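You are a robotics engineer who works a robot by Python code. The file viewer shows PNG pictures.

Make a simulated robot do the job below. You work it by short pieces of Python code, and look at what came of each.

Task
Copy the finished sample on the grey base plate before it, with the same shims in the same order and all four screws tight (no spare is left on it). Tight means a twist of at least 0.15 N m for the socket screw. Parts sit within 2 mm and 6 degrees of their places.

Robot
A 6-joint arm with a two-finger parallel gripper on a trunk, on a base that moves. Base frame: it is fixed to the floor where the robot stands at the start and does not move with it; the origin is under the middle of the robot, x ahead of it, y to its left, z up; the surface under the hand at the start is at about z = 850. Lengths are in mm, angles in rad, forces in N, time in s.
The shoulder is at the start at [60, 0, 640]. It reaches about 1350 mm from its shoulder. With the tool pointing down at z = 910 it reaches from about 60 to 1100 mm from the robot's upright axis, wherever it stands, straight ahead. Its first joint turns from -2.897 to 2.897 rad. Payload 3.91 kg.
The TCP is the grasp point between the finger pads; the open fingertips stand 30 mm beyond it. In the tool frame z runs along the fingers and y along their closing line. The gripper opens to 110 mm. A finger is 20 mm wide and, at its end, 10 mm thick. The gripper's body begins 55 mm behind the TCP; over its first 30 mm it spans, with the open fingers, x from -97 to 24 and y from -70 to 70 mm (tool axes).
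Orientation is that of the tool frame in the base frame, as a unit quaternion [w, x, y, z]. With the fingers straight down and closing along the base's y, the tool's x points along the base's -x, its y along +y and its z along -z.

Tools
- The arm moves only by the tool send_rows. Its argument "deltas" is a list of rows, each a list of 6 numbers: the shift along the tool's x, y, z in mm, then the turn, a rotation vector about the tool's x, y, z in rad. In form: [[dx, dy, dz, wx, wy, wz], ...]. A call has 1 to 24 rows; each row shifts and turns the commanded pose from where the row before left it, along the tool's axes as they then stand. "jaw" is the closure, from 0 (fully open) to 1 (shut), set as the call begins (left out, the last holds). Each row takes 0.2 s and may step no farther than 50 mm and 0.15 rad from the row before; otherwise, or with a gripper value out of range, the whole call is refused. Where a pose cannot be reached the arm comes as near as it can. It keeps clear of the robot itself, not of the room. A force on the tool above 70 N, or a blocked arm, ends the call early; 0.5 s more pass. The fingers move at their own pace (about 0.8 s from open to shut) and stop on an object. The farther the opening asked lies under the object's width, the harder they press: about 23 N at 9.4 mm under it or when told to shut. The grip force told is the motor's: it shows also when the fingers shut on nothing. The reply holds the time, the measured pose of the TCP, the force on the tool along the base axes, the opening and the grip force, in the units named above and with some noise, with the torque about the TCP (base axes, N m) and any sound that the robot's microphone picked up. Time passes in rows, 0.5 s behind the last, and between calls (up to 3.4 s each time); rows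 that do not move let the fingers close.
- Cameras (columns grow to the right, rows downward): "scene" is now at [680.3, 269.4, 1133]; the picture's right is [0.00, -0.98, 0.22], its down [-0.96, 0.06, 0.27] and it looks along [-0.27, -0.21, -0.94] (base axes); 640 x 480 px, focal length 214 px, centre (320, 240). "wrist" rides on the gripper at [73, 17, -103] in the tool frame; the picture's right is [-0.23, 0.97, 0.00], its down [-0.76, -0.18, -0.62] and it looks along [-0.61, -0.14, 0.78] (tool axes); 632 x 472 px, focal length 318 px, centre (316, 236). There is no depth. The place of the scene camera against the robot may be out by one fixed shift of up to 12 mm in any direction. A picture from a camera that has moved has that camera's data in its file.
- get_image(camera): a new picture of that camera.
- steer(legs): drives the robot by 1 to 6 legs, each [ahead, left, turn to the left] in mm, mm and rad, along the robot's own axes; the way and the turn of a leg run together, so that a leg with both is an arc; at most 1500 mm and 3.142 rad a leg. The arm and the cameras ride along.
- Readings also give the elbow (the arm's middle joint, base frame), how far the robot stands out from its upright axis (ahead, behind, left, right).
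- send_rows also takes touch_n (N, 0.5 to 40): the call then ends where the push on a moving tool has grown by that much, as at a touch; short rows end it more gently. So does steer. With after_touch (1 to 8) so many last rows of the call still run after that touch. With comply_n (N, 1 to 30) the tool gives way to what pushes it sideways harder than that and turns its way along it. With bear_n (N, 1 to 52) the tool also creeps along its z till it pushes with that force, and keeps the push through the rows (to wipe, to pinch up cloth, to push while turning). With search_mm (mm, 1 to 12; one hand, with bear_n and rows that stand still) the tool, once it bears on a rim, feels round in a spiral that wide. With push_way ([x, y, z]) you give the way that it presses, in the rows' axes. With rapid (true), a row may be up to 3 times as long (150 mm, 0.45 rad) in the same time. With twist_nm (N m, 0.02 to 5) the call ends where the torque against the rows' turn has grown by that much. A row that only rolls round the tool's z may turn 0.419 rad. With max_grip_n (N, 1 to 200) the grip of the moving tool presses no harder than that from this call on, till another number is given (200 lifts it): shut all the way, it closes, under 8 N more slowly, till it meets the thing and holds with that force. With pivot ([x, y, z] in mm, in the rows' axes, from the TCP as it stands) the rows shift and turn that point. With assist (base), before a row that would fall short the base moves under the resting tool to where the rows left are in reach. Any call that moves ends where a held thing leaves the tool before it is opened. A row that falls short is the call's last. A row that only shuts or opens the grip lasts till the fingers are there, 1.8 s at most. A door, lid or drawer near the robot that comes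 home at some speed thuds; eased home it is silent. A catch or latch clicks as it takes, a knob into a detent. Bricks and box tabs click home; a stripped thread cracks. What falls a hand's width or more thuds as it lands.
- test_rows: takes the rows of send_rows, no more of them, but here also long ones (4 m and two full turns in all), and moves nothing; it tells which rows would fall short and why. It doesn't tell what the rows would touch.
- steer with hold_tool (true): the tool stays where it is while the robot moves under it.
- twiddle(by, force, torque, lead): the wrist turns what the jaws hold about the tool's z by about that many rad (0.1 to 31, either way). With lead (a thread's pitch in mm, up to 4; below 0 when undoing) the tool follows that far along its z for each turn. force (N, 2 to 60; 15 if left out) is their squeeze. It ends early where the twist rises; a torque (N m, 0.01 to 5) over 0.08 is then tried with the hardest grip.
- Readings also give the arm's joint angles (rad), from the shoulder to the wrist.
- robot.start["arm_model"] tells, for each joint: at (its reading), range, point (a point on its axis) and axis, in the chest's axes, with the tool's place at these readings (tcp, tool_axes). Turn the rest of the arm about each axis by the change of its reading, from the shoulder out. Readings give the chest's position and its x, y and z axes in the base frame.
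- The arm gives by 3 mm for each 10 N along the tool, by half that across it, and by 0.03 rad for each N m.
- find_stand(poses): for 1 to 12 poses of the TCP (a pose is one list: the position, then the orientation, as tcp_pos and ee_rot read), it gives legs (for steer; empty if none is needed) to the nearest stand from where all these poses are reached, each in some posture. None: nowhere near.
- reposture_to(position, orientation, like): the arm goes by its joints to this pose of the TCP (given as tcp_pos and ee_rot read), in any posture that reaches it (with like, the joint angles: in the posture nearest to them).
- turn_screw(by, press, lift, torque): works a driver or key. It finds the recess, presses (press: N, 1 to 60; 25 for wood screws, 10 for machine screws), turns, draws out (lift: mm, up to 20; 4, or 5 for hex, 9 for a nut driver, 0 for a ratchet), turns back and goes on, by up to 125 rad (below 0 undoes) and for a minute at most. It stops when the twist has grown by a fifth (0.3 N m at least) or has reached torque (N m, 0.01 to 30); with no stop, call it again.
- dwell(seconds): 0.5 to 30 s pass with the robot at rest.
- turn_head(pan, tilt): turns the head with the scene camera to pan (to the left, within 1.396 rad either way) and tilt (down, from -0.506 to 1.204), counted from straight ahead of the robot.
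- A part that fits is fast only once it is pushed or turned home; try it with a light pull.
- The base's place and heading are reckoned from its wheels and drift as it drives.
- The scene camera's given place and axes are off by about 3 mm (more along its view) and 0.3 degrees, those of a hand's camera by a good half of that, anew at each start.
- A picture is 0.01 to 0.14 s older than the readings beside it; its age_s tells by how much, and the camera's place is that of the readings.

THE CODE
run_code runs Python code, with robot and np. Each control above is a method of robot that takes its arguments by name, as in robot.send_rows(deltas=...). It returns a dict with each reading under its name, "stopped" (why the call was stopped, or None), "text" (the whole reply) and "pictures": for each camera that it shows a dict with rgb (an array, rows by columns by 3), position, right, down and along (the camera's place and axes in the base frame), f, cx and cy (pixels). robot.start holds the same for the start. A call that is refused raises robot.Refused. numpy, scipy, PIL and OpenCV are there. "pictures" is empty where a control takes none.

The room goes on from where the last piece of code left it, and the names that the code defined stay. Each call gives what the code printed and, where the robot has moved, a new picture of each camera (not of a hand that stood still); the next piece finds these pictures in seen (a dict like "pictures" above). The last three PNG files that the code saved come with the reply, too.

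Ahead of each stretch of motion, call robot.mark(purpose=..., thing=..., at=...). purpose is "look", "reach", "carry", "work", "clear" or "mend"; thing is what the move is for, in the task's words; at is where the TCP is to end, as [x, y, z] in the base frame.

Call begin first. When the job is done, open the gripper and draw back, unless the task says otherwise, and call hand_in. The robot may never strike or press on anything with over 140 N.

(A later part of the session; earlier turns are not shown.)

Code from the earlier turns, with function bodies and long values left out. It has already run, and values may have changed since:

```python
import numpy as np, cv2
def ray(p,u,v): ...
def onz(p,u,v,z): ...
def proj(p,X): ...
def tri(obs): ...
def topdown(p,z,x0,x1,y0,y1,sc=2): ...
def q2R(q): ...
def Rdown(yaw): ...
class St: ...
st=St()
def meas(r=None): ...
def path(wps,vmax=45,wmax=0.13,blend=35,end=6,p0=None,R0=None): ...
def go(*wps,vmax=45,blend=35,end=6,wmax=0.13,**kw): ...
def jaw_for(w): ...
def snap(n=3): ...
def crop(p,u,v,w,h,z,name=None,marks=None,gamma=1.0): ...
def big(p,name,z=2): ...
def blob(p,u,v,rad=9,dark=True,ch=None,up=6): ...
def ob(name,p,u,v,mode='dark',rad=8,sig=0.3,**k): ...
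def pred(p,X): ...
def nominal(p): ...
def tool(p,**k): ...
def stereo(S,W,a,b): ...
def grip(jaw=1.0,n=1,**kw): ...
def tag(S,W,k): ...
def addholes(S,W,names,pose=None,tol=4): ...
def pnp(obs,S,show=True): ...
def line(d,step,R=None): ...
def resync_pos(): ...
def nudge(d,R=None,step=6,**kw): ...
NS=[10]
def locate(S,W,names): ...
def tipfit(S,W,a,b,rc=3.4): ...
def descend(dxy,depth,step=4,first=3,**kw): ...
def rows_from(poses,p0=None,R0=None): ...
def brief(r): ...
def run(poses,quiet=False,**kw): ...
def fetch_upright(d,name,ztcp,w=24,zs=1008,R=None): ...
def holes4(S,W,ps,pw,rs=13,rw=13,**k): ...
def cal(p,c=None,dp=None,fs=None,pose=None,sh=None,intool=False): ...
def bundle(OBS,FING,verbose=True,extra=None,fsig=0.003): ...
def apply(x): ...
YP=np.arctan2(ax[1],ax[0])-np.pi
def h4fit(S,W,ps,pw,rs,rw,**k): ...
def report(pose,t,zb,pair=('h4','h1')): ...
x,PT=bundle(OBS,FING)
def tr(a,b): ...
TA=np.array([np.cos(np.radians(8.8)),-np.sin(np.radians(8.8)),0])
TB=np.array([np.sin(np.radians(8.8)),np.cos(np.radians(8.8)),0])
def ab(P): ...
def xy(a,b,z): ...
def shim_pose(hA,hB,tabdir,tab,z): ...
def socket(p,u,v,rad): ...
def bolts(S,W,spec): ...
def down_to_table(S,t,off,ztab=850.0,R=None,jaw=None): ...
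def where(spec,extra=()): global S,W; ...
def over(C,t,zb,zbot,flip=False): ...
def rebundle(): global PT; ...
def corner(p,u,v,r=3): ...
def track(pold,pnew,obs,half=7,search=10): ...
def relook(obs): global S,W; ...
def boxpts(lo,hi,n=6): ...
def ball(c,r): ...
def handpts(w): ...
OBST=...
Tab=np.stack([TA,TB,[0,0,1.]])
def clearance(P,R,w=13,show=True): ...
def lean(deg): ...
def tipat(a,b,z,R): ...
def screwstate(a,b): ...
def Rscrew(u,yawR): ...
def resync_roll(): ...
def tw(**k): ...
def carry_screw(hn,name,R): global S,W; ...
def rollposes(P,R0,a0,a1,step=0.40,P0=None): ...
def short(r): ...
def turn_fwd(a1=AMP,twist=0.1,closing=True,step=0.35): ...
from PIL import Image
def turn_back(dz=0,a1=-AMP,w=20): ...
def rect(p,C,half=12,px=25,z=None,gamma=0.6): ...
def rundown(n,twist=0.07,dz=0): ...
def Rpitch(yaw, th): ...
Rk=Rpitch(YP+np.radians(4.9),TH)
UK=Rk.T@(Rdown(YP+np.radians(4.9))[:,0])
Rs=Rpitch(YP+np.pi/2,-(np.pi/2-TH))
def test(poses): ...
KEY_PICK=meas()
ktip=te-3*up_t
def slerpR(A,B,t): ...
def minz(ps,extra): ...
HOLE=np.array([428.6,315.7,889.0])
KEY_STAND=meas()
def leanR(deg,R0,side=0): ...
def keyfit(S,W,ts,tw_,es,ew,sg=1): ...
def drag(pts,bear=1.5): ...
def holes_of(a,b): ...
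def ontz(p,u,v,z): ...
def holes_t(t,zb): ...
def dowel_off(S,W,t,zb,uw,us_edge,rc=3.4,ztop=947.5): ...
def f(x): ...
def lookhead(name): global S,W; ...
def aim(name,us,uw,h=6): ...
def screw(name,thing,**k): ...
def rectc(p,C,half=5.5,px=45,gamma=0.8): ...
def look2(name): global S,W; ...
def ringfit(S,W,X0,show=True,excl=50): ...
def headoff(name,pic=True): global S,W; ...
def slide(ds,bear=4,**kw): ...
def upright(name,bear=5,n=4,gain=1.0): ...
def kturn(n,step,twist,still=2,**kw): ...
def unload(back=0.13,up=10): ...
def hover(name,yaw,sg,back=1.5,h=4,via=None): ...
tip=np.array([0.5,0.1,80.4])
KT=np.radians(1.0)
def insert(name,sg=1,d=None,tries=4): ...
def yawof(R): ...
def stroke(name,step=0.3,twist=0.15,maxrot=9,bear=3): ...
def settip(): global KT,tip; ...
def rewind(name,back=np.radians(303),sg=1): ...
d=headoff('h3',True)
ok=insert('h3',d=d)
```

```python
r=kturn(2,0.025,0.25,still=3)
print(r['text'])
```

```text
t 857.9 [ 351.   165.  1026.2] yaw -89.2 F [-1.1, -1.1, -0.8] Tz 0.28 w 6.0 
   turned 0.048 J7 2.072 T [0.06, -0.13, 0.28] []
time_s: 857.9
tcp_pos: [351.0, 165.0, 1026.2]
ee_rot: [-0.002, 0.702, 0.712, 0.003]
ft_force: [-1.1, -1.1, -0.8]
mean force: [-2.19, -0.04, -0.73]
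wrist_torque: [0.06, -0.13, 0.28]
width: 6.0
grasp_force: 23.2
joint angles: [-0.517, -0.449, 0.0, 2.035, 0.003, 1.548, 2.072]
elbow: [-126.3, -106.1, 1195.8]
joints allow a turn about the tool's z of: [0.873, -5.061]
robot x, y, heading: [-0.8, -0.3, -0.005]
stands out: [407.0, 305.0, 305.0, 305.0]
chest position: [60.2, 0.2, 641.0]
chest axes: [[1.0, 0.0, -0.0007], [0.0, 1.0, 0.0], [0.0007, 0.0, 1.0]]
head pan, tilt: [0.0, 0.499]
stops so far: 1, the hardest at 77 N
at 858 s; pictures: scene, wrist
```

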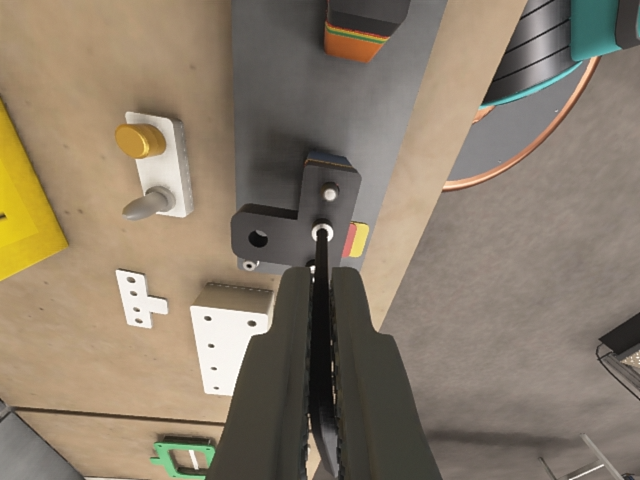

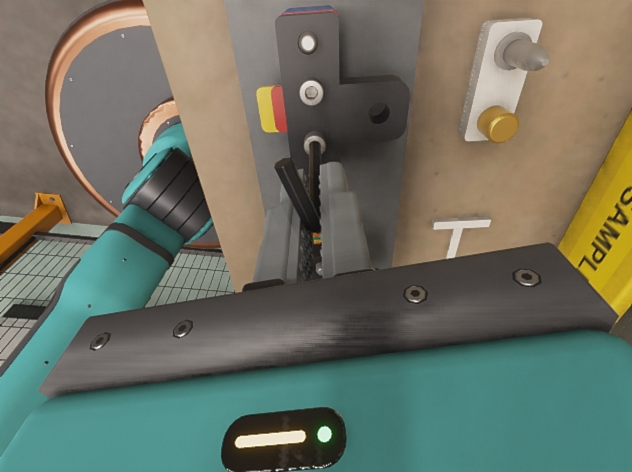

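```python
robot.mark(purpose='clear',thing='hex key out of the socket screw',at=[351.0,165.0,1038.0])
r=unload(back=0.14,up=12.5)
assert not r['stopped'] and meas()[0][2]>1035
Rh=Rpitch(YP,-KT)
Ph=HOLE+[0,0,9]-Rh@tip
print(Ph,TA,TB); assert 970<Ph[2]<985
clearance(Ph-[0,0,45],Rh,w=24)
robot.mark(purpose='carry',thing='hex key to the holder, to grip it anew for its rest',at=[float(x) for x in Ph])
r=go((np.array([392.,250,1041]),slerpR(st.cR,Rh,0.6)),(Ph+[0,0,22],Rh),(Ph,Rh),vmax=35,blend=25)
S,W=snap(3);NS[0]+=1;tag(S,W,NS[0])
ang=np.radians(np.arange(0,360,15));C=HOLE+5.5*np.c_[np.cos(ang),np.sin(ang),0*ang]
P,R=meas();T=P+R@tip;print('tip',T)
Sc,Wc=cal(S),cal(W)
mS=proj(Sc,np.vstack([C,T]));mW=proj(Wc,np.vstack([C,T]))
A=crop(S,*mS[-1],56,56,12,marks=mS,gamma=0.9);B=crop(W,*mW[-1],56,56,12,marks=mW,gamma=0.9);Image.fromarray(np.hstack([A,B])).save('a.png')
```

```text
t 859.9 tcp [ 351.4  166.4 1038.5] yaw -81.24 zaxis [0.0037, 0.0074, -1.0] F [-0.1, 0.6, -0.8] T [0.0, -0.03, -0.01] w 5.5 g 23.2 stop: None
   >> stops so far: 1, the hardest at 77 N
[428.63 316.56 978.4 ] [ 0.99 -0.15  0.  ] [0.15 0.99 0.  ]
[(('body', 'plinth'), 166.7), (('body', 'plate'), 180.4), (('fingers', 'plinth'), 183.3), (('head', 'plinth'), 194.1)]
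t 862.9 tcp [426.2 315.6 976.4] yaw -98.76 zaxis [-0.0026, -0.0154, -0.9999] F [0.2, 0.1, 0.2] T [0.0, 0.02, 0.0] w 5.5 g 23.0 stop: None
   >> stops so far: 1, the hardest at 77 N
   err [-2.43 -0.96 -2.  ] [0.0008, 0.0001, 0.0005]
tip [426.16 314.8  896.  ]
crop None u0 292 v0 204 z 12
crop None u0 288 v0 115 z 12
at 863 s; pictures: scene, wrist, a.png
```

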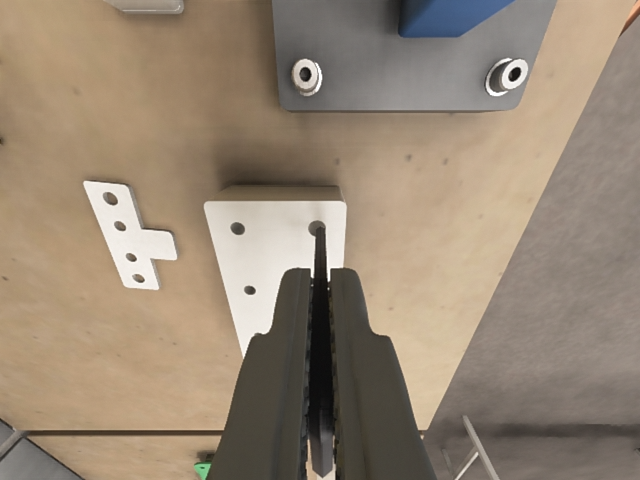

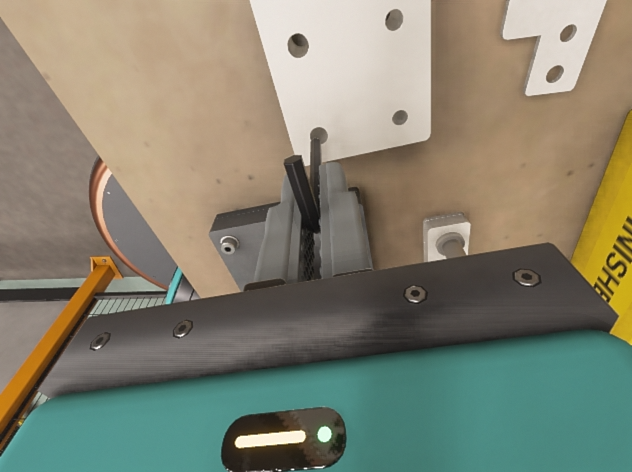

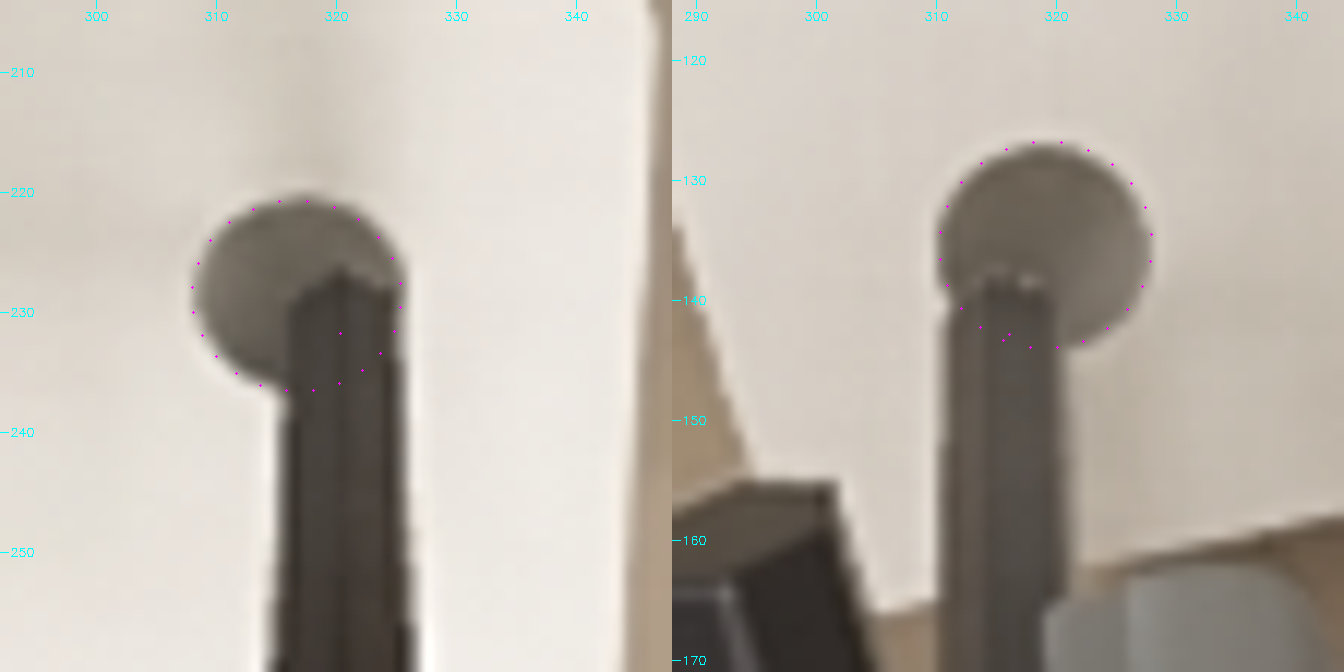

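```python
dxy=(HOLE+1.0*TB-T)[:2];print(dxy)
robot.mark(purpose='carry',thing='hex key into the holder hole',at=[428.8,317.5,935.0])
p1=st.cp+[dxy[0],dxy[1],-3]
ps=[(p1,st.cR)]+[(p1+[0,0,-z],st.cR) for z in (2,5,9,14,19,24,29,33,36,38,40,41.5,43)]
r=run(ps,touch_n=3)
P,R=meas();print('tip',P+R@tip)
```

```text
[2.59 1.89]
t 866.4 tcp [429.6 317.6 935.1] yaw -98.76 zaxis [-0.0026, -0.0154, -0.9999] F [0.2, 1.1, 1.0] T [0.02, -0.07, -0.01] w 5.5 g 22.9 stop: stopped in row 14: the force on the tool changed by as much as was asked; the commanded pose now lies on the row's line, as far along as the tool got
   >> stops so far: 1, the hardest at 77 N
   err [0. 0. 0.] [0.0008, 0.0001, 0.0005]
tip [429.56 316.8  854.7 ]
at 866 s; pictures: scene, wrist
```

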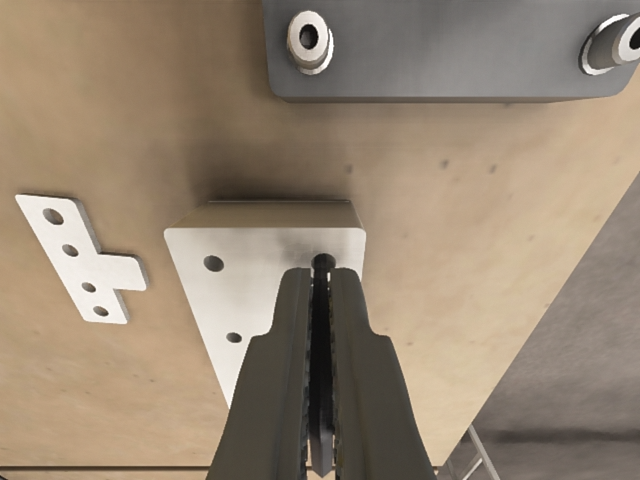

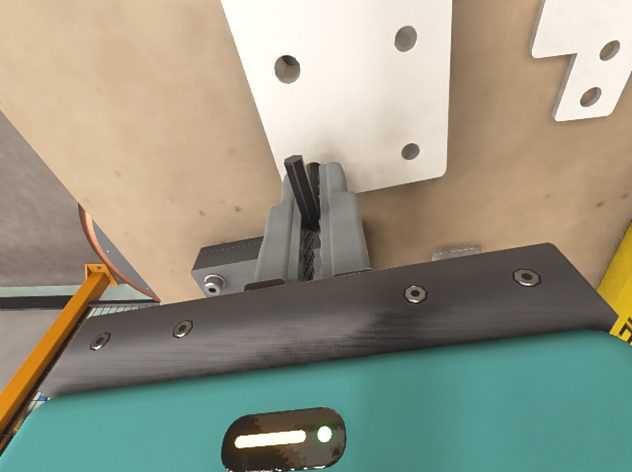

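```python
print(OBST)
for k in ['h1','h4','h5','h8','d4','s1','s4','gold','grey']: print(k,ab(PT[k]))
```

```text
{'wall': ((859, -2000, 0), (1000, 2000, 2000)), 'plinth': ((589, -23, 850), (750, 332, 940)), 'plate': ((606, -8, 940), (738, 312, 975)), 'stackO': ((615, 17, 965), (678, 119, 1041)), 'armO': ((660, 49, 1014), (719, 87, 1032)), 'gold': ((688, 55, 1030), (713, 81, 1056)), 'stackB': ((615, 177, 965), (678, 279, 1041)), 'armB': ((660, 210, 1014), (719, 248, 1032)), 'grey': ((688, 217, 1030), (713, 242, 1080))}
h1 [320.73 270.94 875.57]
h4 [320.72 195.05 875.52]
h5 [320.7  111.19 875.43]
h8 [320.65  35.2  875.31]
d4 [375.41 377.99 943.03]
s1 [425.76 527.74 941.04]
s4 [425.7  377.87 940.74]
gold [466.09 197.6  888.56]
grey [465.73 247.65 911.1 ]
at 866 s; pictures: none, as the robot has not moved
```

```python
OBST.update({'myO':((305,21,870),(337,125,951)),'myOarm':((337,54,922),(379,93,942)),'myB':((305,181,870),(337,285,951)),'myBarm':((337,214,922),(379,252,942)),
 'holder':((358,360,850),(443,545,889)),'base':((262,-20,850),(392,322,876))})
OBST['key']=((371,373,889),(380,413,949))
P0=st.cp.copy();R0=st.cR.copy()
Pk,Rks=KEY_STAND
Pa=Pk-34*Rs[:,2]
wps=[(P0+[0,0,52],R0),(np.array([392.,321,992]),slerpR(R0,Rs,0.5)),(Pa,Rs)]
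ps=path(wps,vmax=40,blend=18,end=6,wmax=0.14);print(len(ps))
for p,R in ps:
    print(np.round(p),end=' ');clearance(p,R,w=26)
test(ps)
```

```text
17
[430. 318. 947.] [(('fingers', 'key'), 0.0), (('fingers', 'holder'), 27.4), (('body', 'key'), 52.1), (('fingers', 'base'), 62.2)]
[430. 318. 971.] [(('fingers', 'key'), 0.0), (('fingers', 'holder'), 52.1), (('body', 'key'), 76.9), (('fingers', 'base'), 80.6)]
[424. 318. 985.] [(('fingers', 'key'), 5.2), (('fingers', 'holder'), 64.5), (('fingers', 'myB'), 80.8), (('body', 'key'), 89.0)]
[418. 319. 988.] [(('fingers', 'key'), 8.6), (('fingers', 'holder'), 67.1), (('fingers', 'myB'), 76.6), (('fingers', 'base'), 90.2)]
[412. 319. 989.] [(('fingers', 'key'), 10.7), (('fingers', 'holder'), 68.2), (('fingers', 'myB'), 72.8), (('fingers', 'base'), 90.1)]
[407. 320. 990.] [(('fingers', 'key'), 12.3), (('fingers', 'holder'), 69.1), (('fingers', 'myB'), 69.6), (('fingers', 'base'), 90.1)]
[402. 320. 990.] [(('fingers', 'key'), 13.2), (('fingers', 'myB'), 67.0), (('fingers', 'holder'), 69.3), (('fingers', 'base'), 89.8)]
[397. 321. 988.] [(('fingers', 'key'), 13.3), (('fingers', 'myB'), 65.0), (('fingers', 'holder'), 68.7), (('fingers', 'base'), 87.8)]
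[393. 321. 986.] [(('fingers', 'key'), 13.5), (('fingers', 'myB'), 63.6), (('fingers', 'holder'), 66.9), (('fingers', 'base'), 84.4)]
[390. 321. 982.] [(('fingers', 'key'), 13.2), (('fingers', 'myB'), 62.8), (('fingers', 'holder'), 64.0), (('fingers', 'base'), 80.4)]
[388. 322. 977.] [(('fingers', 'key'), 11.9), (('fingers', 'holder'), 59.8), (('fingers', 'myB'), 60.5), (('fingers', 'base'), 75.8)]
[386. 322. 971.] [(('fingers', 'key'), 10.0), (('fingers', 'holder'), 54.7), (('fingers', 'myB'), 58.5), (('fingers', 'base'), 70.9)]
[384. 322. 965.] [(('fingers', 'key'), 8.8), (('fingers', 'holder'), 49.7), (('fingers', 'myB'), 57.4), (('fingers', 'base'), 66.4)]
[382. 323. 960.] [(('fingers', 'key'), 11.1), (('fingers', 'holder'), 45.3), (('fingers', 'myB'), 57.2), (('fingers', 'base'), 62.8)]
[381. 323. 956.] [(('fingers', 'key'), 13.5), (('fingers', 'holder'), 42.3), (('fingers', 'myB'), 57.3), (('body', 'myB'), 58.3)]
[380. 323. 953.] [(('fingers', 'key'), 15.1), (('fingers', 'holder'), 40.4), (('body', 'myB'), 55.3), (('fingers', 'myB'), 57.4)]
[380. 323. 953.] [(('fingers', 'key'), 15.6), (('fingers', 'holder'), 39.8), (('body', 'myB'), 54.1), (('fingers', 'myB'), 57.5)]
every row is in reach
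at 866 s; pictures: scene, wrist
```

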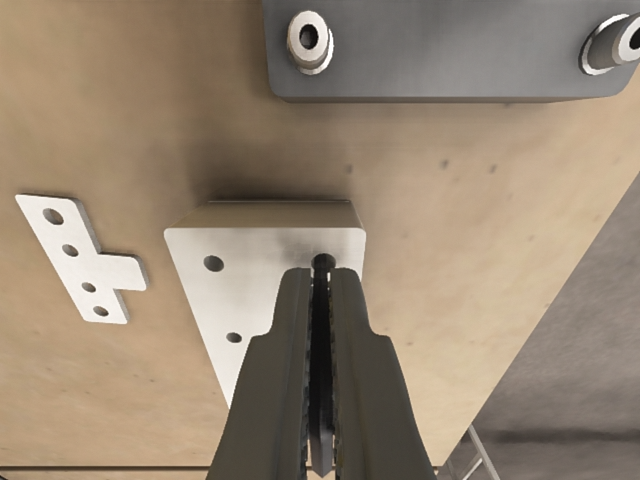

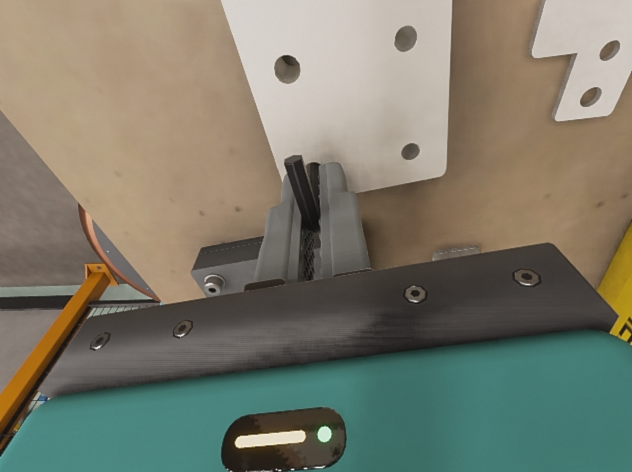

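```python
robot.mark(purpose='clear',thing='hex key standing in the holder',at=[float(x) for x in P0+[0,0,58]])
r=grip(jaw_for(25),2)
robot.mark(purpose='reach',thing='hex key, gripped from the side to lay it flat',at=[float(x) for x in Pa])
wps=[(P0+[0,0,60],R0),(np.array([390.,321,997]),slerpR(R0,Rs,0.5)),(Pa-3*Rs[:,2],Rs)]
ps=path(wps,vmax=40,blend=14,end=6,wmax=0.14);assert min(p[2] for p,_ in ps)>935
r=run(ps)
S,W=snap(3);NS[0]+=1;tag(S,W,NS[0])
Sc,Wc=cal(S),cal(W)
K=np.array([[429.3,316.8,z] for z in (889,900,910,920,930,940,944.5)]+[[429.3,316.8,944.5]+TB*32.5])
mS=proj(Sc,K);mW=proj(Wc,K);print(mS,mW)
crop(S,320,240,220,200,5,'a.png',marks=mS);crop(W,316,150,260,240,4,'b.png',marks=mW);
```

```text
t 867.1 tcp [430.7 316.4 934.4] yaw -98.76 zaxis [-0.0041, -0.0167, -0.9999] F [-0.9, -0.2, 0.2] T [0.01, 0.02, 0.01] w 24.5 g 0.0 stop: None
   >> mean force: [0.28, 0.18, 0.11]
   >> stops so far: 1, the hardest at 77 N
   err [ 1.1 -1.2 -0.7] [-0.0005, 0.0016, 0.0005]
t 870.9 tcp [378.7 322.4 952.8] yaw -9.14 zaxis [0.7562, -0.1222, -0.6428] F [0.4, 0.7, -0.4] T [-0.02, 0.0, 0.01] w 24.5 g 0.0 stop: None
   >> stops so far: 1, the hardest at 77 N
   err [ 1.11 -1.13 -1.68] [-0.0008, 0.0002, -0.0061]
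[[322.34 261.13]
 [322.5  256.06]
 [322.68 250.69]
 [322.89 244.4 ]
 [323.13 236.92]
 [323.43 227.89]
 [323.59 223.19]
 [242.16 223.71]] [[314.08 116.58]
 [317.42 135.17]
 [320.47 152.14]
 [323.54 169.18]
 [326.61 186.29]
 [329.7  203.46]
 [331.09 211.22]
 [388.57 200.11]]
crop a.png u0 210 v0 140 z 5
crop b.png u0 186 v0 30 z 4
at 871 s; pictures: scene, wrist, a.png, b.png
```

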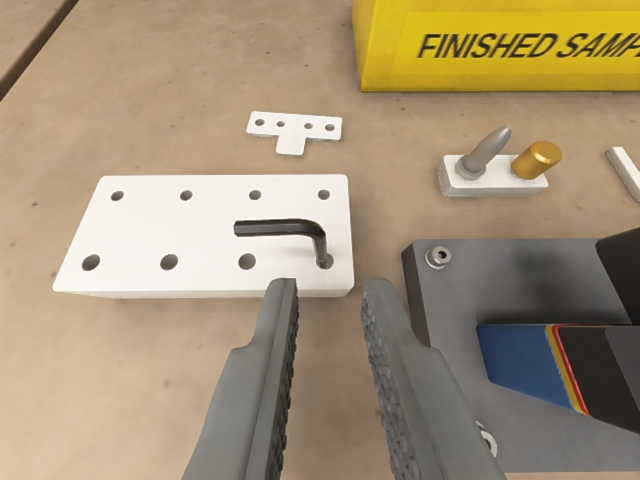

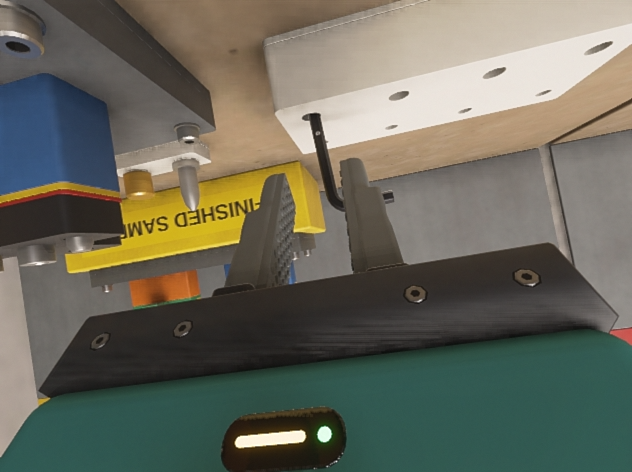

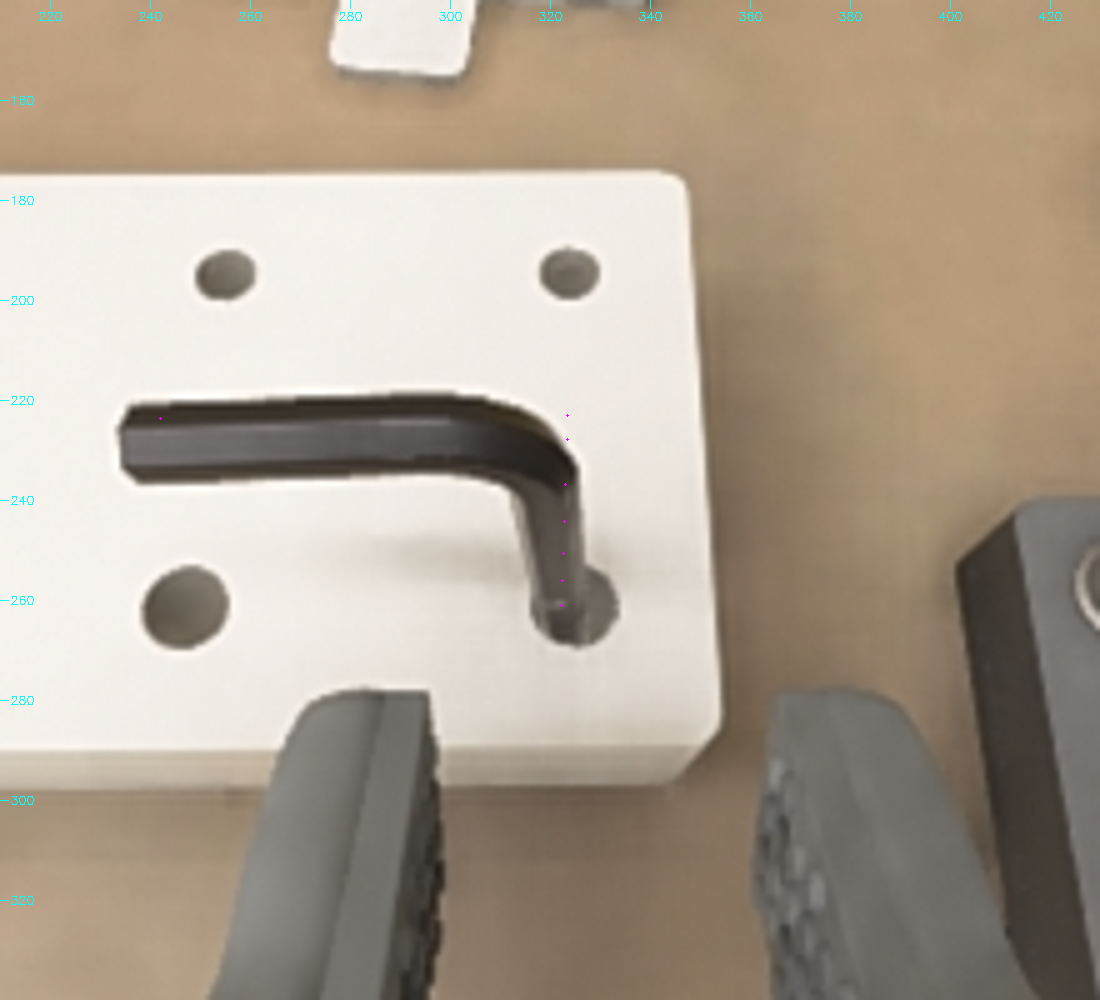

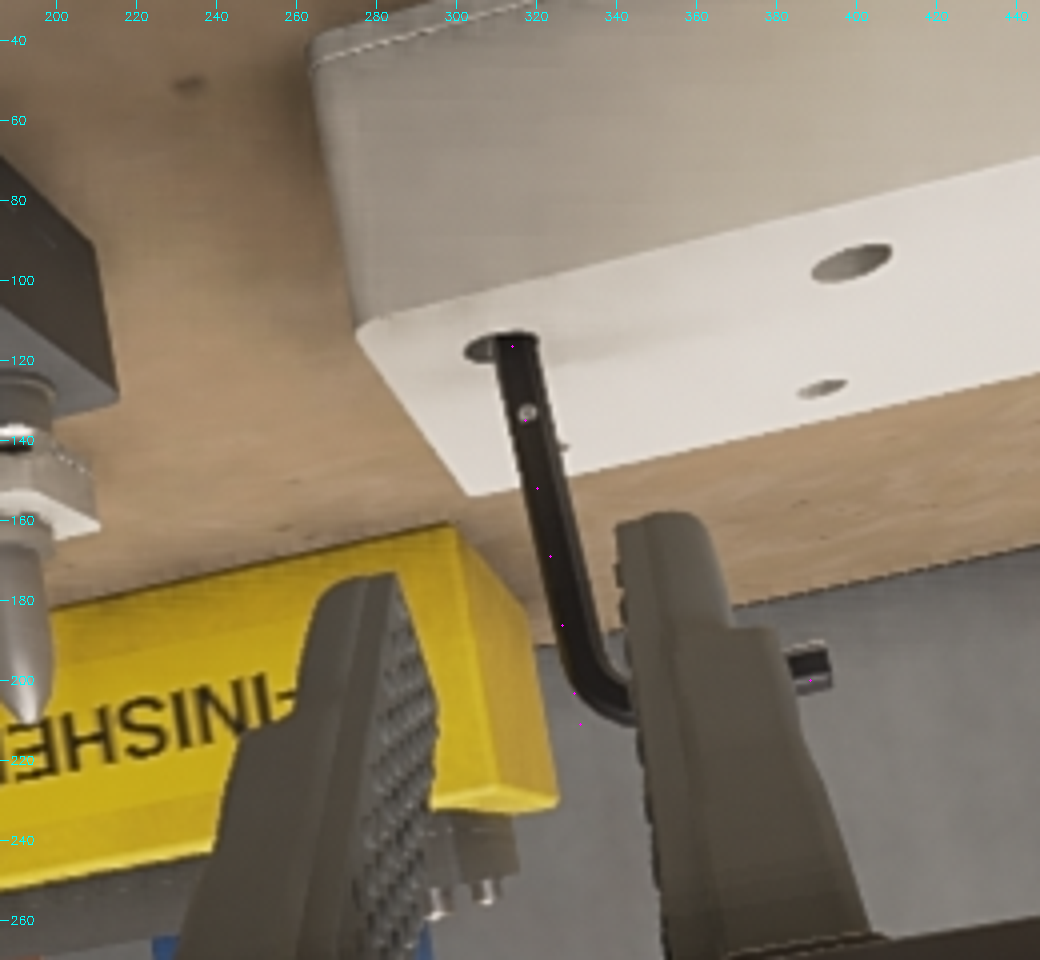

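```python
Pg=np.array([428.9,317.4,930.7])-22.1*TA
print(Pg)
robot.mark(purpose='reach',thing='hex key',at=[float(x) for x in Pg])
err=meas()[0]-st.cp
r=run(line(Pg-st.cp-0.5*err,6),touch_n=4)
S,W=snap(3);NS[0]+=1;tag(S,W,NS[0])
Sc,Wc=cal(S),cal(W)
K=np.array([[428.9,317.4,z] for z in (889,900,910,920,930)])
mS=proj(Sc,K);mW=proj(Wc,K)
print('key in tool',meas()[1].T@(K[2]-meas()[0]))
crop(S,320,240,220,200,5,'a.png',marks=mS);crop(W,316,150,260,240,4,'b.png',marks=mW);
```

```text
[407.06 320.78 930.7 ]
t 872.8 tcp [406.1 319.7 930.5] yaw -9.24 zaxis [0.756, -0.123, -0.6429] F [-0.1, -0.7, 0.0] T [-0.02, 0.0, 0.01] w 24.5 g 0.0 stop: None
   >> stops so far: 1, the hardest at 77 N
   err [-0.4  -1.65 -1.04] [0.0001, 0.0001, -0.0079]
key in tool [ 1.    1.39 30.7 ]
crop a.png u0 210 v0 140 z 5
crop b.png u0 186 v0 30 z 4
at 873 s; pictures: scene, wrist, a.png, b.png
```

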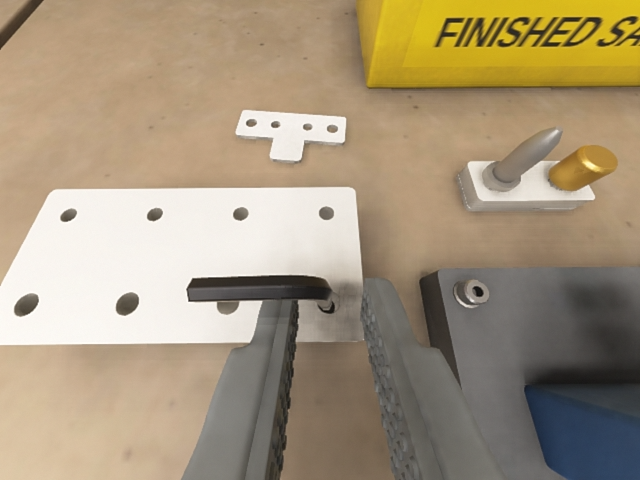

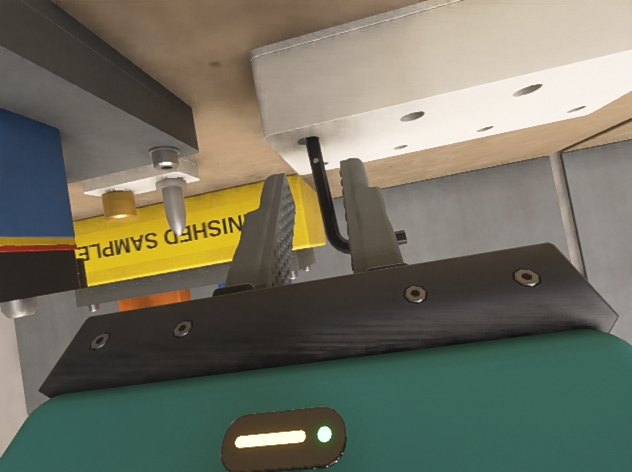

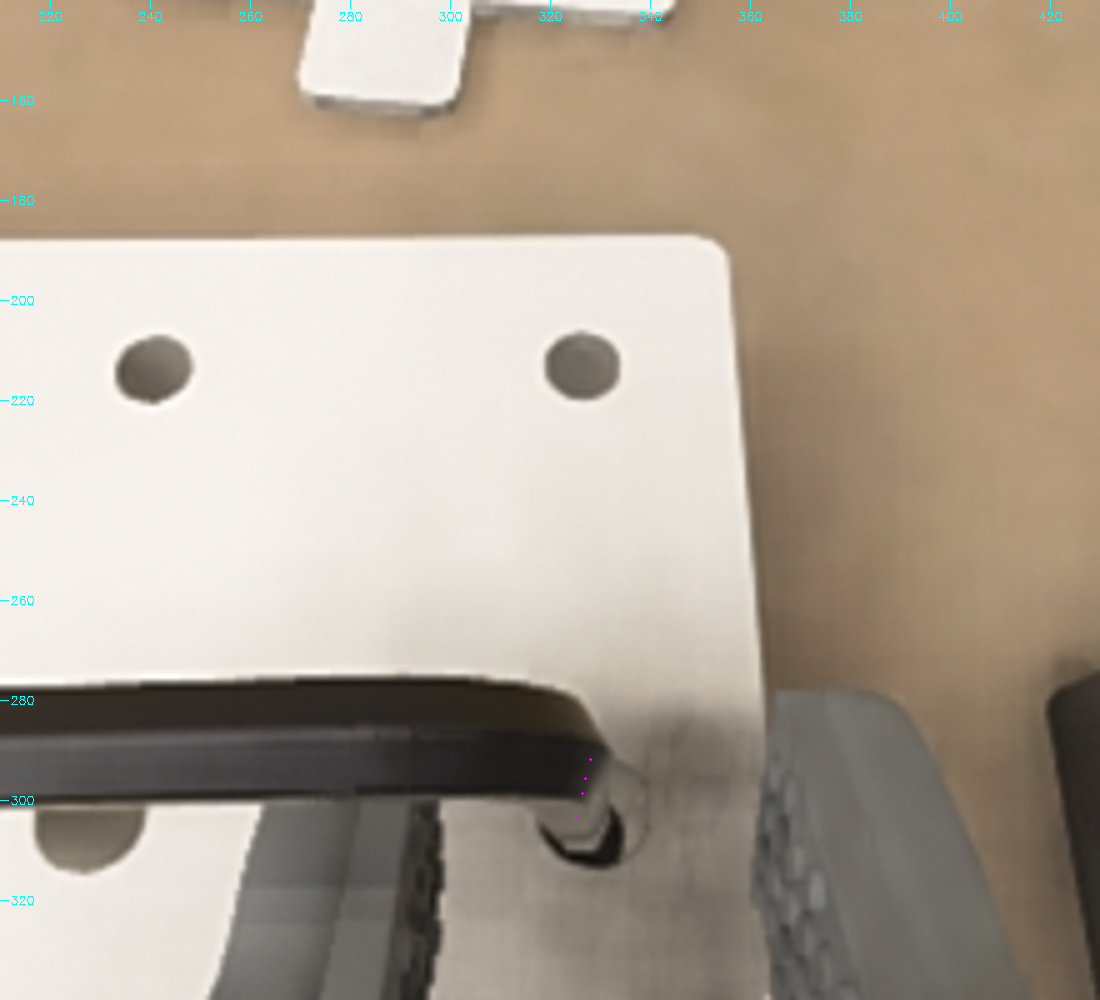

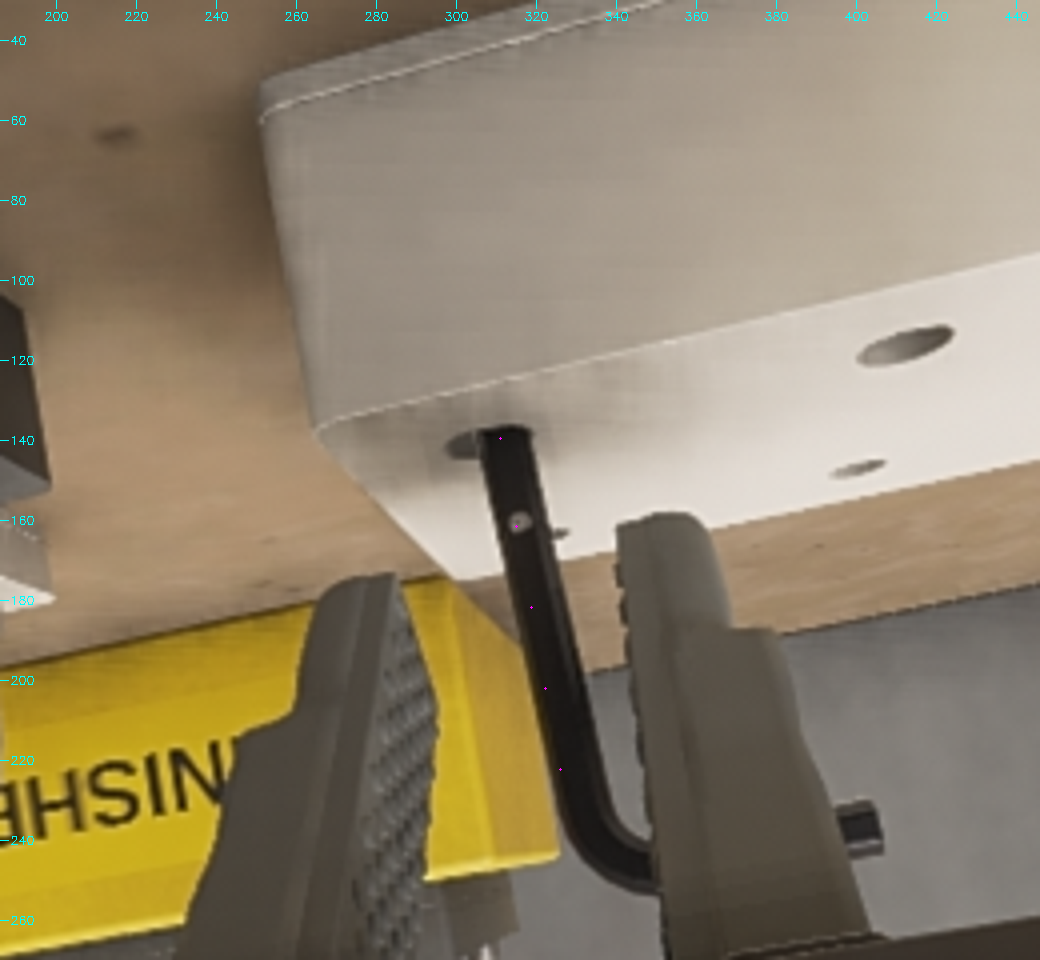

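```python
robot.mark(purpose='reach',thing='hex key',at=[float(x) for x in Pg])
r=grip(1.0,2)
assert 4.5<r['width']<7.5
Pgrip,Rgrip=meas()
robot.mark(purpose='carry',thing='hex key out of the holder',at=[float(x) for x in st.cp+[0,0,46]])
r=run(line([0,0,46],5),touch_n=6)
S,W=snap(3);NS[0]+=1;tag(S,W,NS[0])
St,Wt=tool(S),tool(W)
kt=Rgrip.T@(np.array([429.0,316.0,854.7])-Pgrip);print(kt)
K=np.array([kt-UK*s for s in (0,10,20,30,40,50,60,70,80,88)])
crop(S,320,240,320,240,4,'a.png',marks=proj(St,K));crop(W,316,150,260,240,4,'b.png',marks=proj(Wt,K));
```

```text
t 873.5 tcp [405.6 318.6 931. ] yaw -8.92 zaxis [0.756, -0.1204, -0.6434] F [0.2, -0.5, 0.1] T [-0.02, 0.01, -0.02] w 6.3 g 23.4 stop: None
   >> mean force: [-0.01, 0.02, 0.16]
   >> stops so far: 1, the hardest at 77 N
   err [-0.9  -2.75 -0.54] [-0.0024, 0.0012, -0.0023]
t 876.0 tcp [407.  319.9 977.2] yaw -8.87 zaxis [0.7562, -0.1186, -0.6435] F [0.2, 0.6, 0.6] T [0.0, 0.0, 0.0] w 6.3 g 22.7 stop: None
   >> stops so far: 1, the hardest at 77 N
   err [ 0.5  -1.45 -0.34] [-0.0006, 0.001, -0.0015]
[43.28  1.25 67.09]
crop a.png u0 160 v0 120 z 4
crop b.png u0 186 v0 30 z 4
at 876 s; pictures: scene, wrist, a.png, b.png
```

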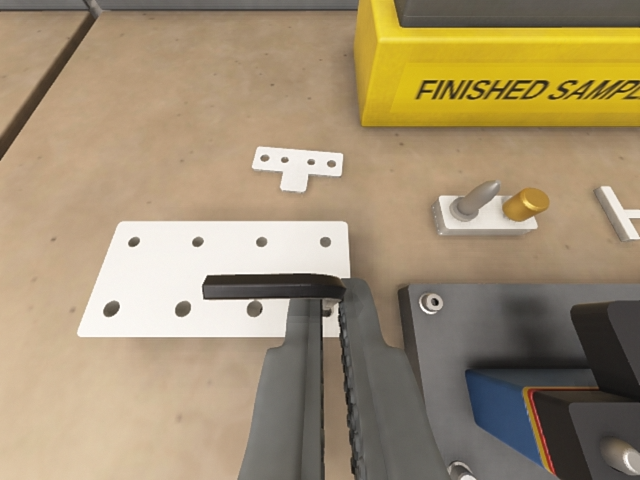

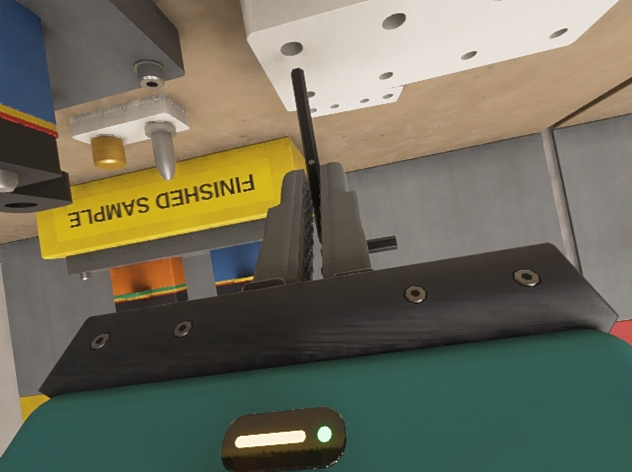

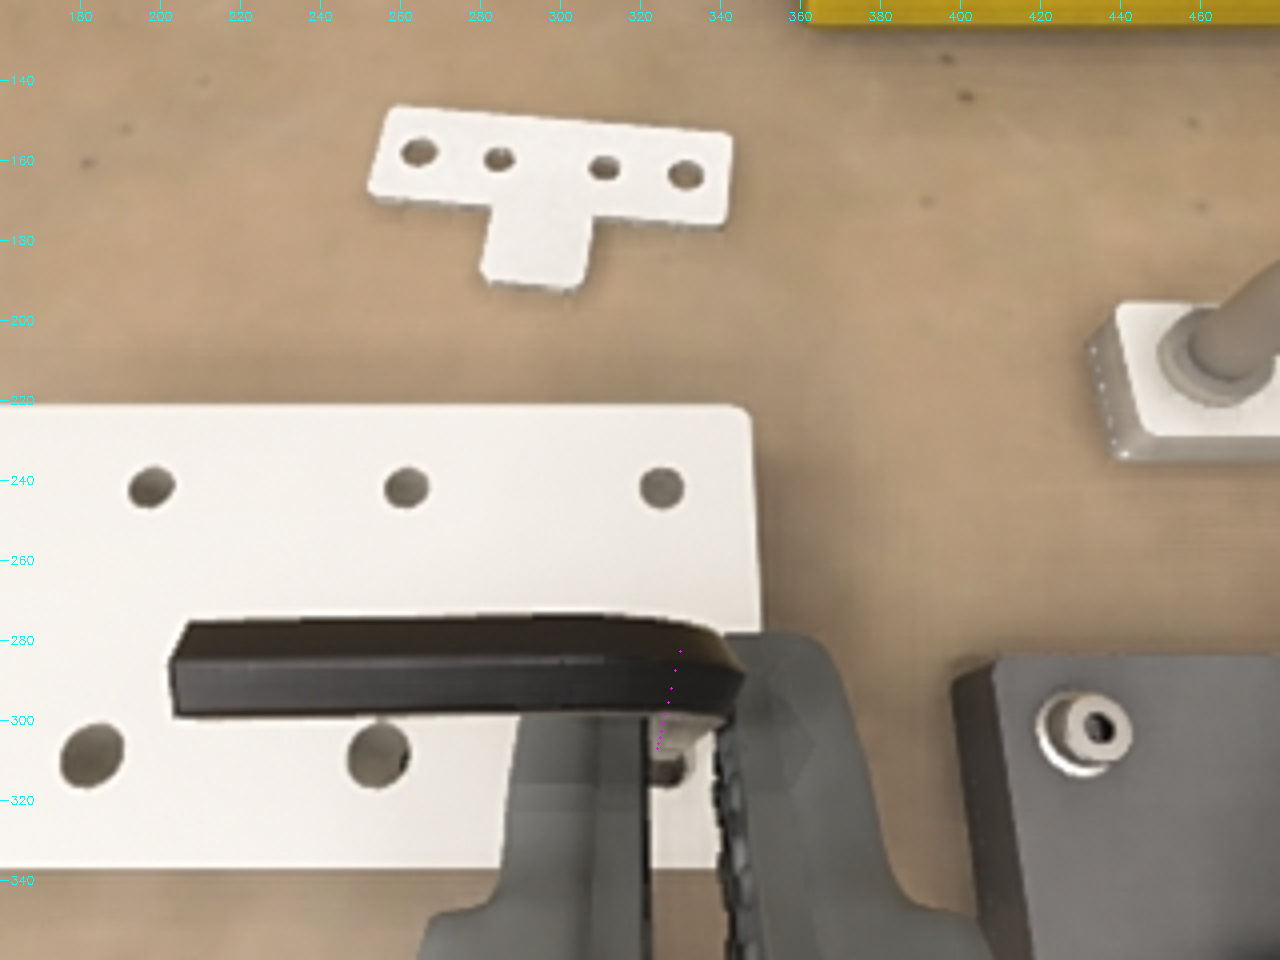

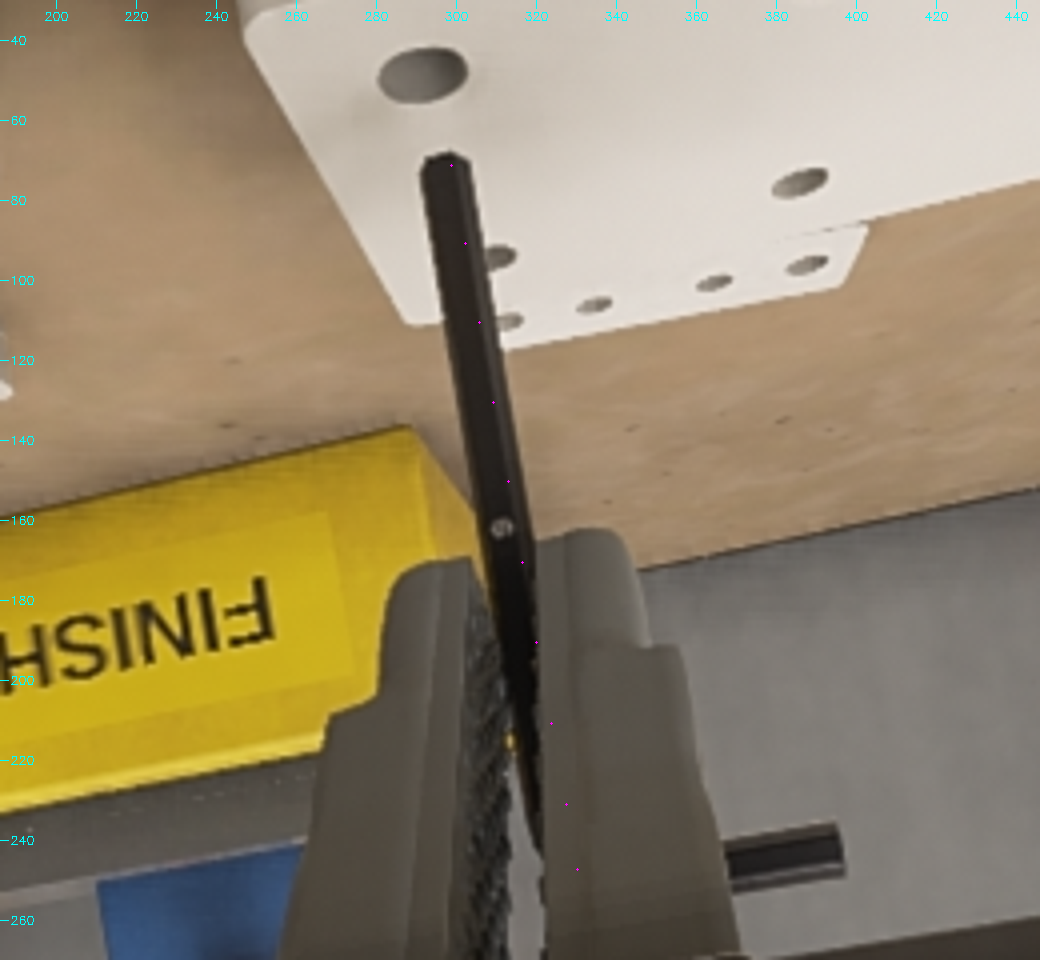

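```python
OBST.pop('key',None)
OBST['pins']=((452,180,850),(480,265,912))
kt=np.array([43.28,0.6,67.09])
KP=np.vstack([[kt-UK*s for s in np.linspace(0,92,12)],[kt-UK*89+[0,y,0] for y in (10,20,33)]])
Pk,Rkk=KEY_PICK
Pfin=Pk+Rk@ktip-Rk@kt;print('Pfin',Pfin)
def keyclear(P,R):
    X=(P+KP@R.T)@Tab.T
    return min((round(float(np.linalg.norm(np.maximum(np.maximum(np.array(lo)-X,X-np.array(hi)),0),axis=1).min()),1),n) for n,(lo,hi) in OBST.items())
R0=st.cR.copy()
wps=[(np.array([425.,280,1025]),slerpR(R0,Rk,0.22)),(np.array([455.,110,1020]),slerpR(R0,Rk,0.62)),(Pfin+[0,5,80],slerpR(R0,Rk,0.95)),(Pfin+[0,0,22],Rk)]
ps=path(wps,vmax=32,blend=35,end=6,wmax=0.12);print(len(ps))
for p,R in ps:
    print(np.round(p),keyclear(p,R),clearance(p,R,w=8,show=False))
test(ps[:24])
```

```text
Pfin [455.05 -48.6  884.96]
21
[408. 317. 982.] (16.2, 'holder') (('body', 'myB'), 60.4)
[412. 309. 992.] (25.1, 'holder') (('body', 'myB'), 65.7)
[ 417.  298. 1004.] (36.5, 'holder') (('fingers', 'myB'), 66.7)
[ 421.  286. 1015.] (47.2, 'holder') (('fingers', 'myB'), 68.0)
[ 426.  271. 1022.] (55.8, 'holder') (('fingers', 'myB'), 68.4)
[ 430.  250. 1024.] (63.3, 'holder') (('fingers', 'myB'), 67.5)
[ 434.  227. 1023.] (62.6, 'myB') (('fingers', 'myBarm'), 59.0)
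[ 439.  203. 1023.] (50.1, 'myBarm') (('fingers', 'myBarm'), 51.5)
[ 443.  179. 1022.] (38.7, 'myBarm') (('fingers', 'myBarm'), 51.8)
[ 447.  155. 1021.] (32.4, 'myBarm') (('fingers', 'myBarm'), 54.6)
[ 451.  131. 1020.] (36.3, 'myBarm') (('fingers', 'myBarm'), 58.5)
[ 454.  107. 1017.] (41.6, 'myBarm') (('fingers', 'myBarm'), 66.5)
[ 455.   82. 1010.] (45.6, 'myBarm') (('fingers', 'pins'), 73.2)
[ 455.   56. 1000.] (47.8, 'pins') (('fingers', 'myOarm'), 64.5)
[455.  30. 991.] (44.5, 'pins') (('fingers', 'myOarm'), 57.9)
[455.   4. 982.] (51.9, 'pins') (('fingers', 'myOarm'), 55.2)
[455. -22. 972.] (67.2, 'pins') (('fingers', 'myOarm'), 54.6)
[455. -43. 952.] (69.5, 'myOarm') (('fingers', 'myOarm'), 54.4)
[455. -47. 928.] (63.7, 'base') (('fingers', 'base'), 54.0)
[455. -48. 913.] (60.2, 'base') (('fingers', 'base'), 47.3)
[455. -49. 907.] (59.7, 'base') (('fingers', 'base'), 44.5)
every row is in reach
at 876 s; pictures: scene, wrist
```

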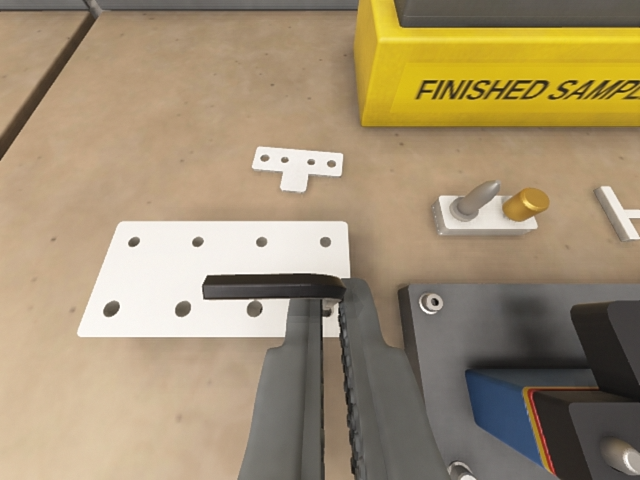

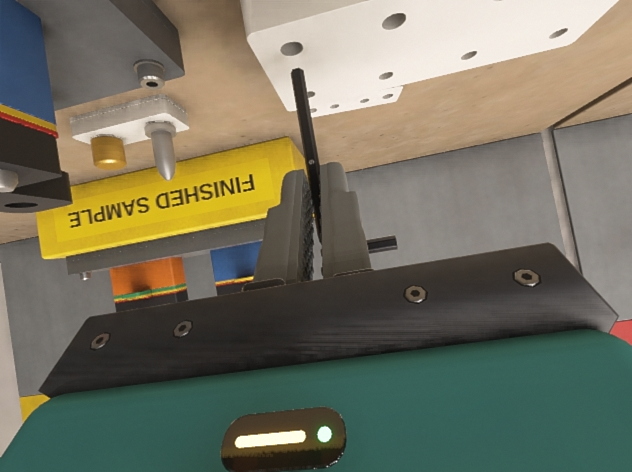

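```python
robot.mark(purpose='carry',thing='hex key back to its rails',at=[float(x) for x in Pfin])
assert min(p[2] for p,_ in ps)>900
r=run(ps)
S,W=snap(3);NS[0]+=1;tag(S,W,NS[0])
St,Wt=tool(S),tool(W);Sc,Wc=cal(S),cal(W)
RL=np.array([PT[k] for k in ('rA','rB','rC','rD','rE','rF','rG','rH')])
crop(S,320,240,400,300,3,'a.png',marks=np.vstack([proj(St,KP),proj(Sc,RL)]));crop(W,316,130,300,260,4,'b.png',marks=np.vstack([proj(Wt,KP),proj(Wc,RL)]));
```

```text
t 881.2 tcp [454.8 -48.6 906.3] yaw -93.95 zaxis [0.0469, 0.6384, -0.7683] F [0.2, -0.9, 0.2] T [-0.01, -0.02, 0.03] w 6.3 g 23.0 stop: None
   >> stops so far: 1, the hardest at 77 N
   err [-0.25  0.   -0.66] [-0.0037, -0.0034, -0.0011]
crop a.png u0 120 v0 90 z 3
crop b.png u0 166 v0 0 z 4
at 881 s; pictures: scene, wrist, a.png, b.png
```

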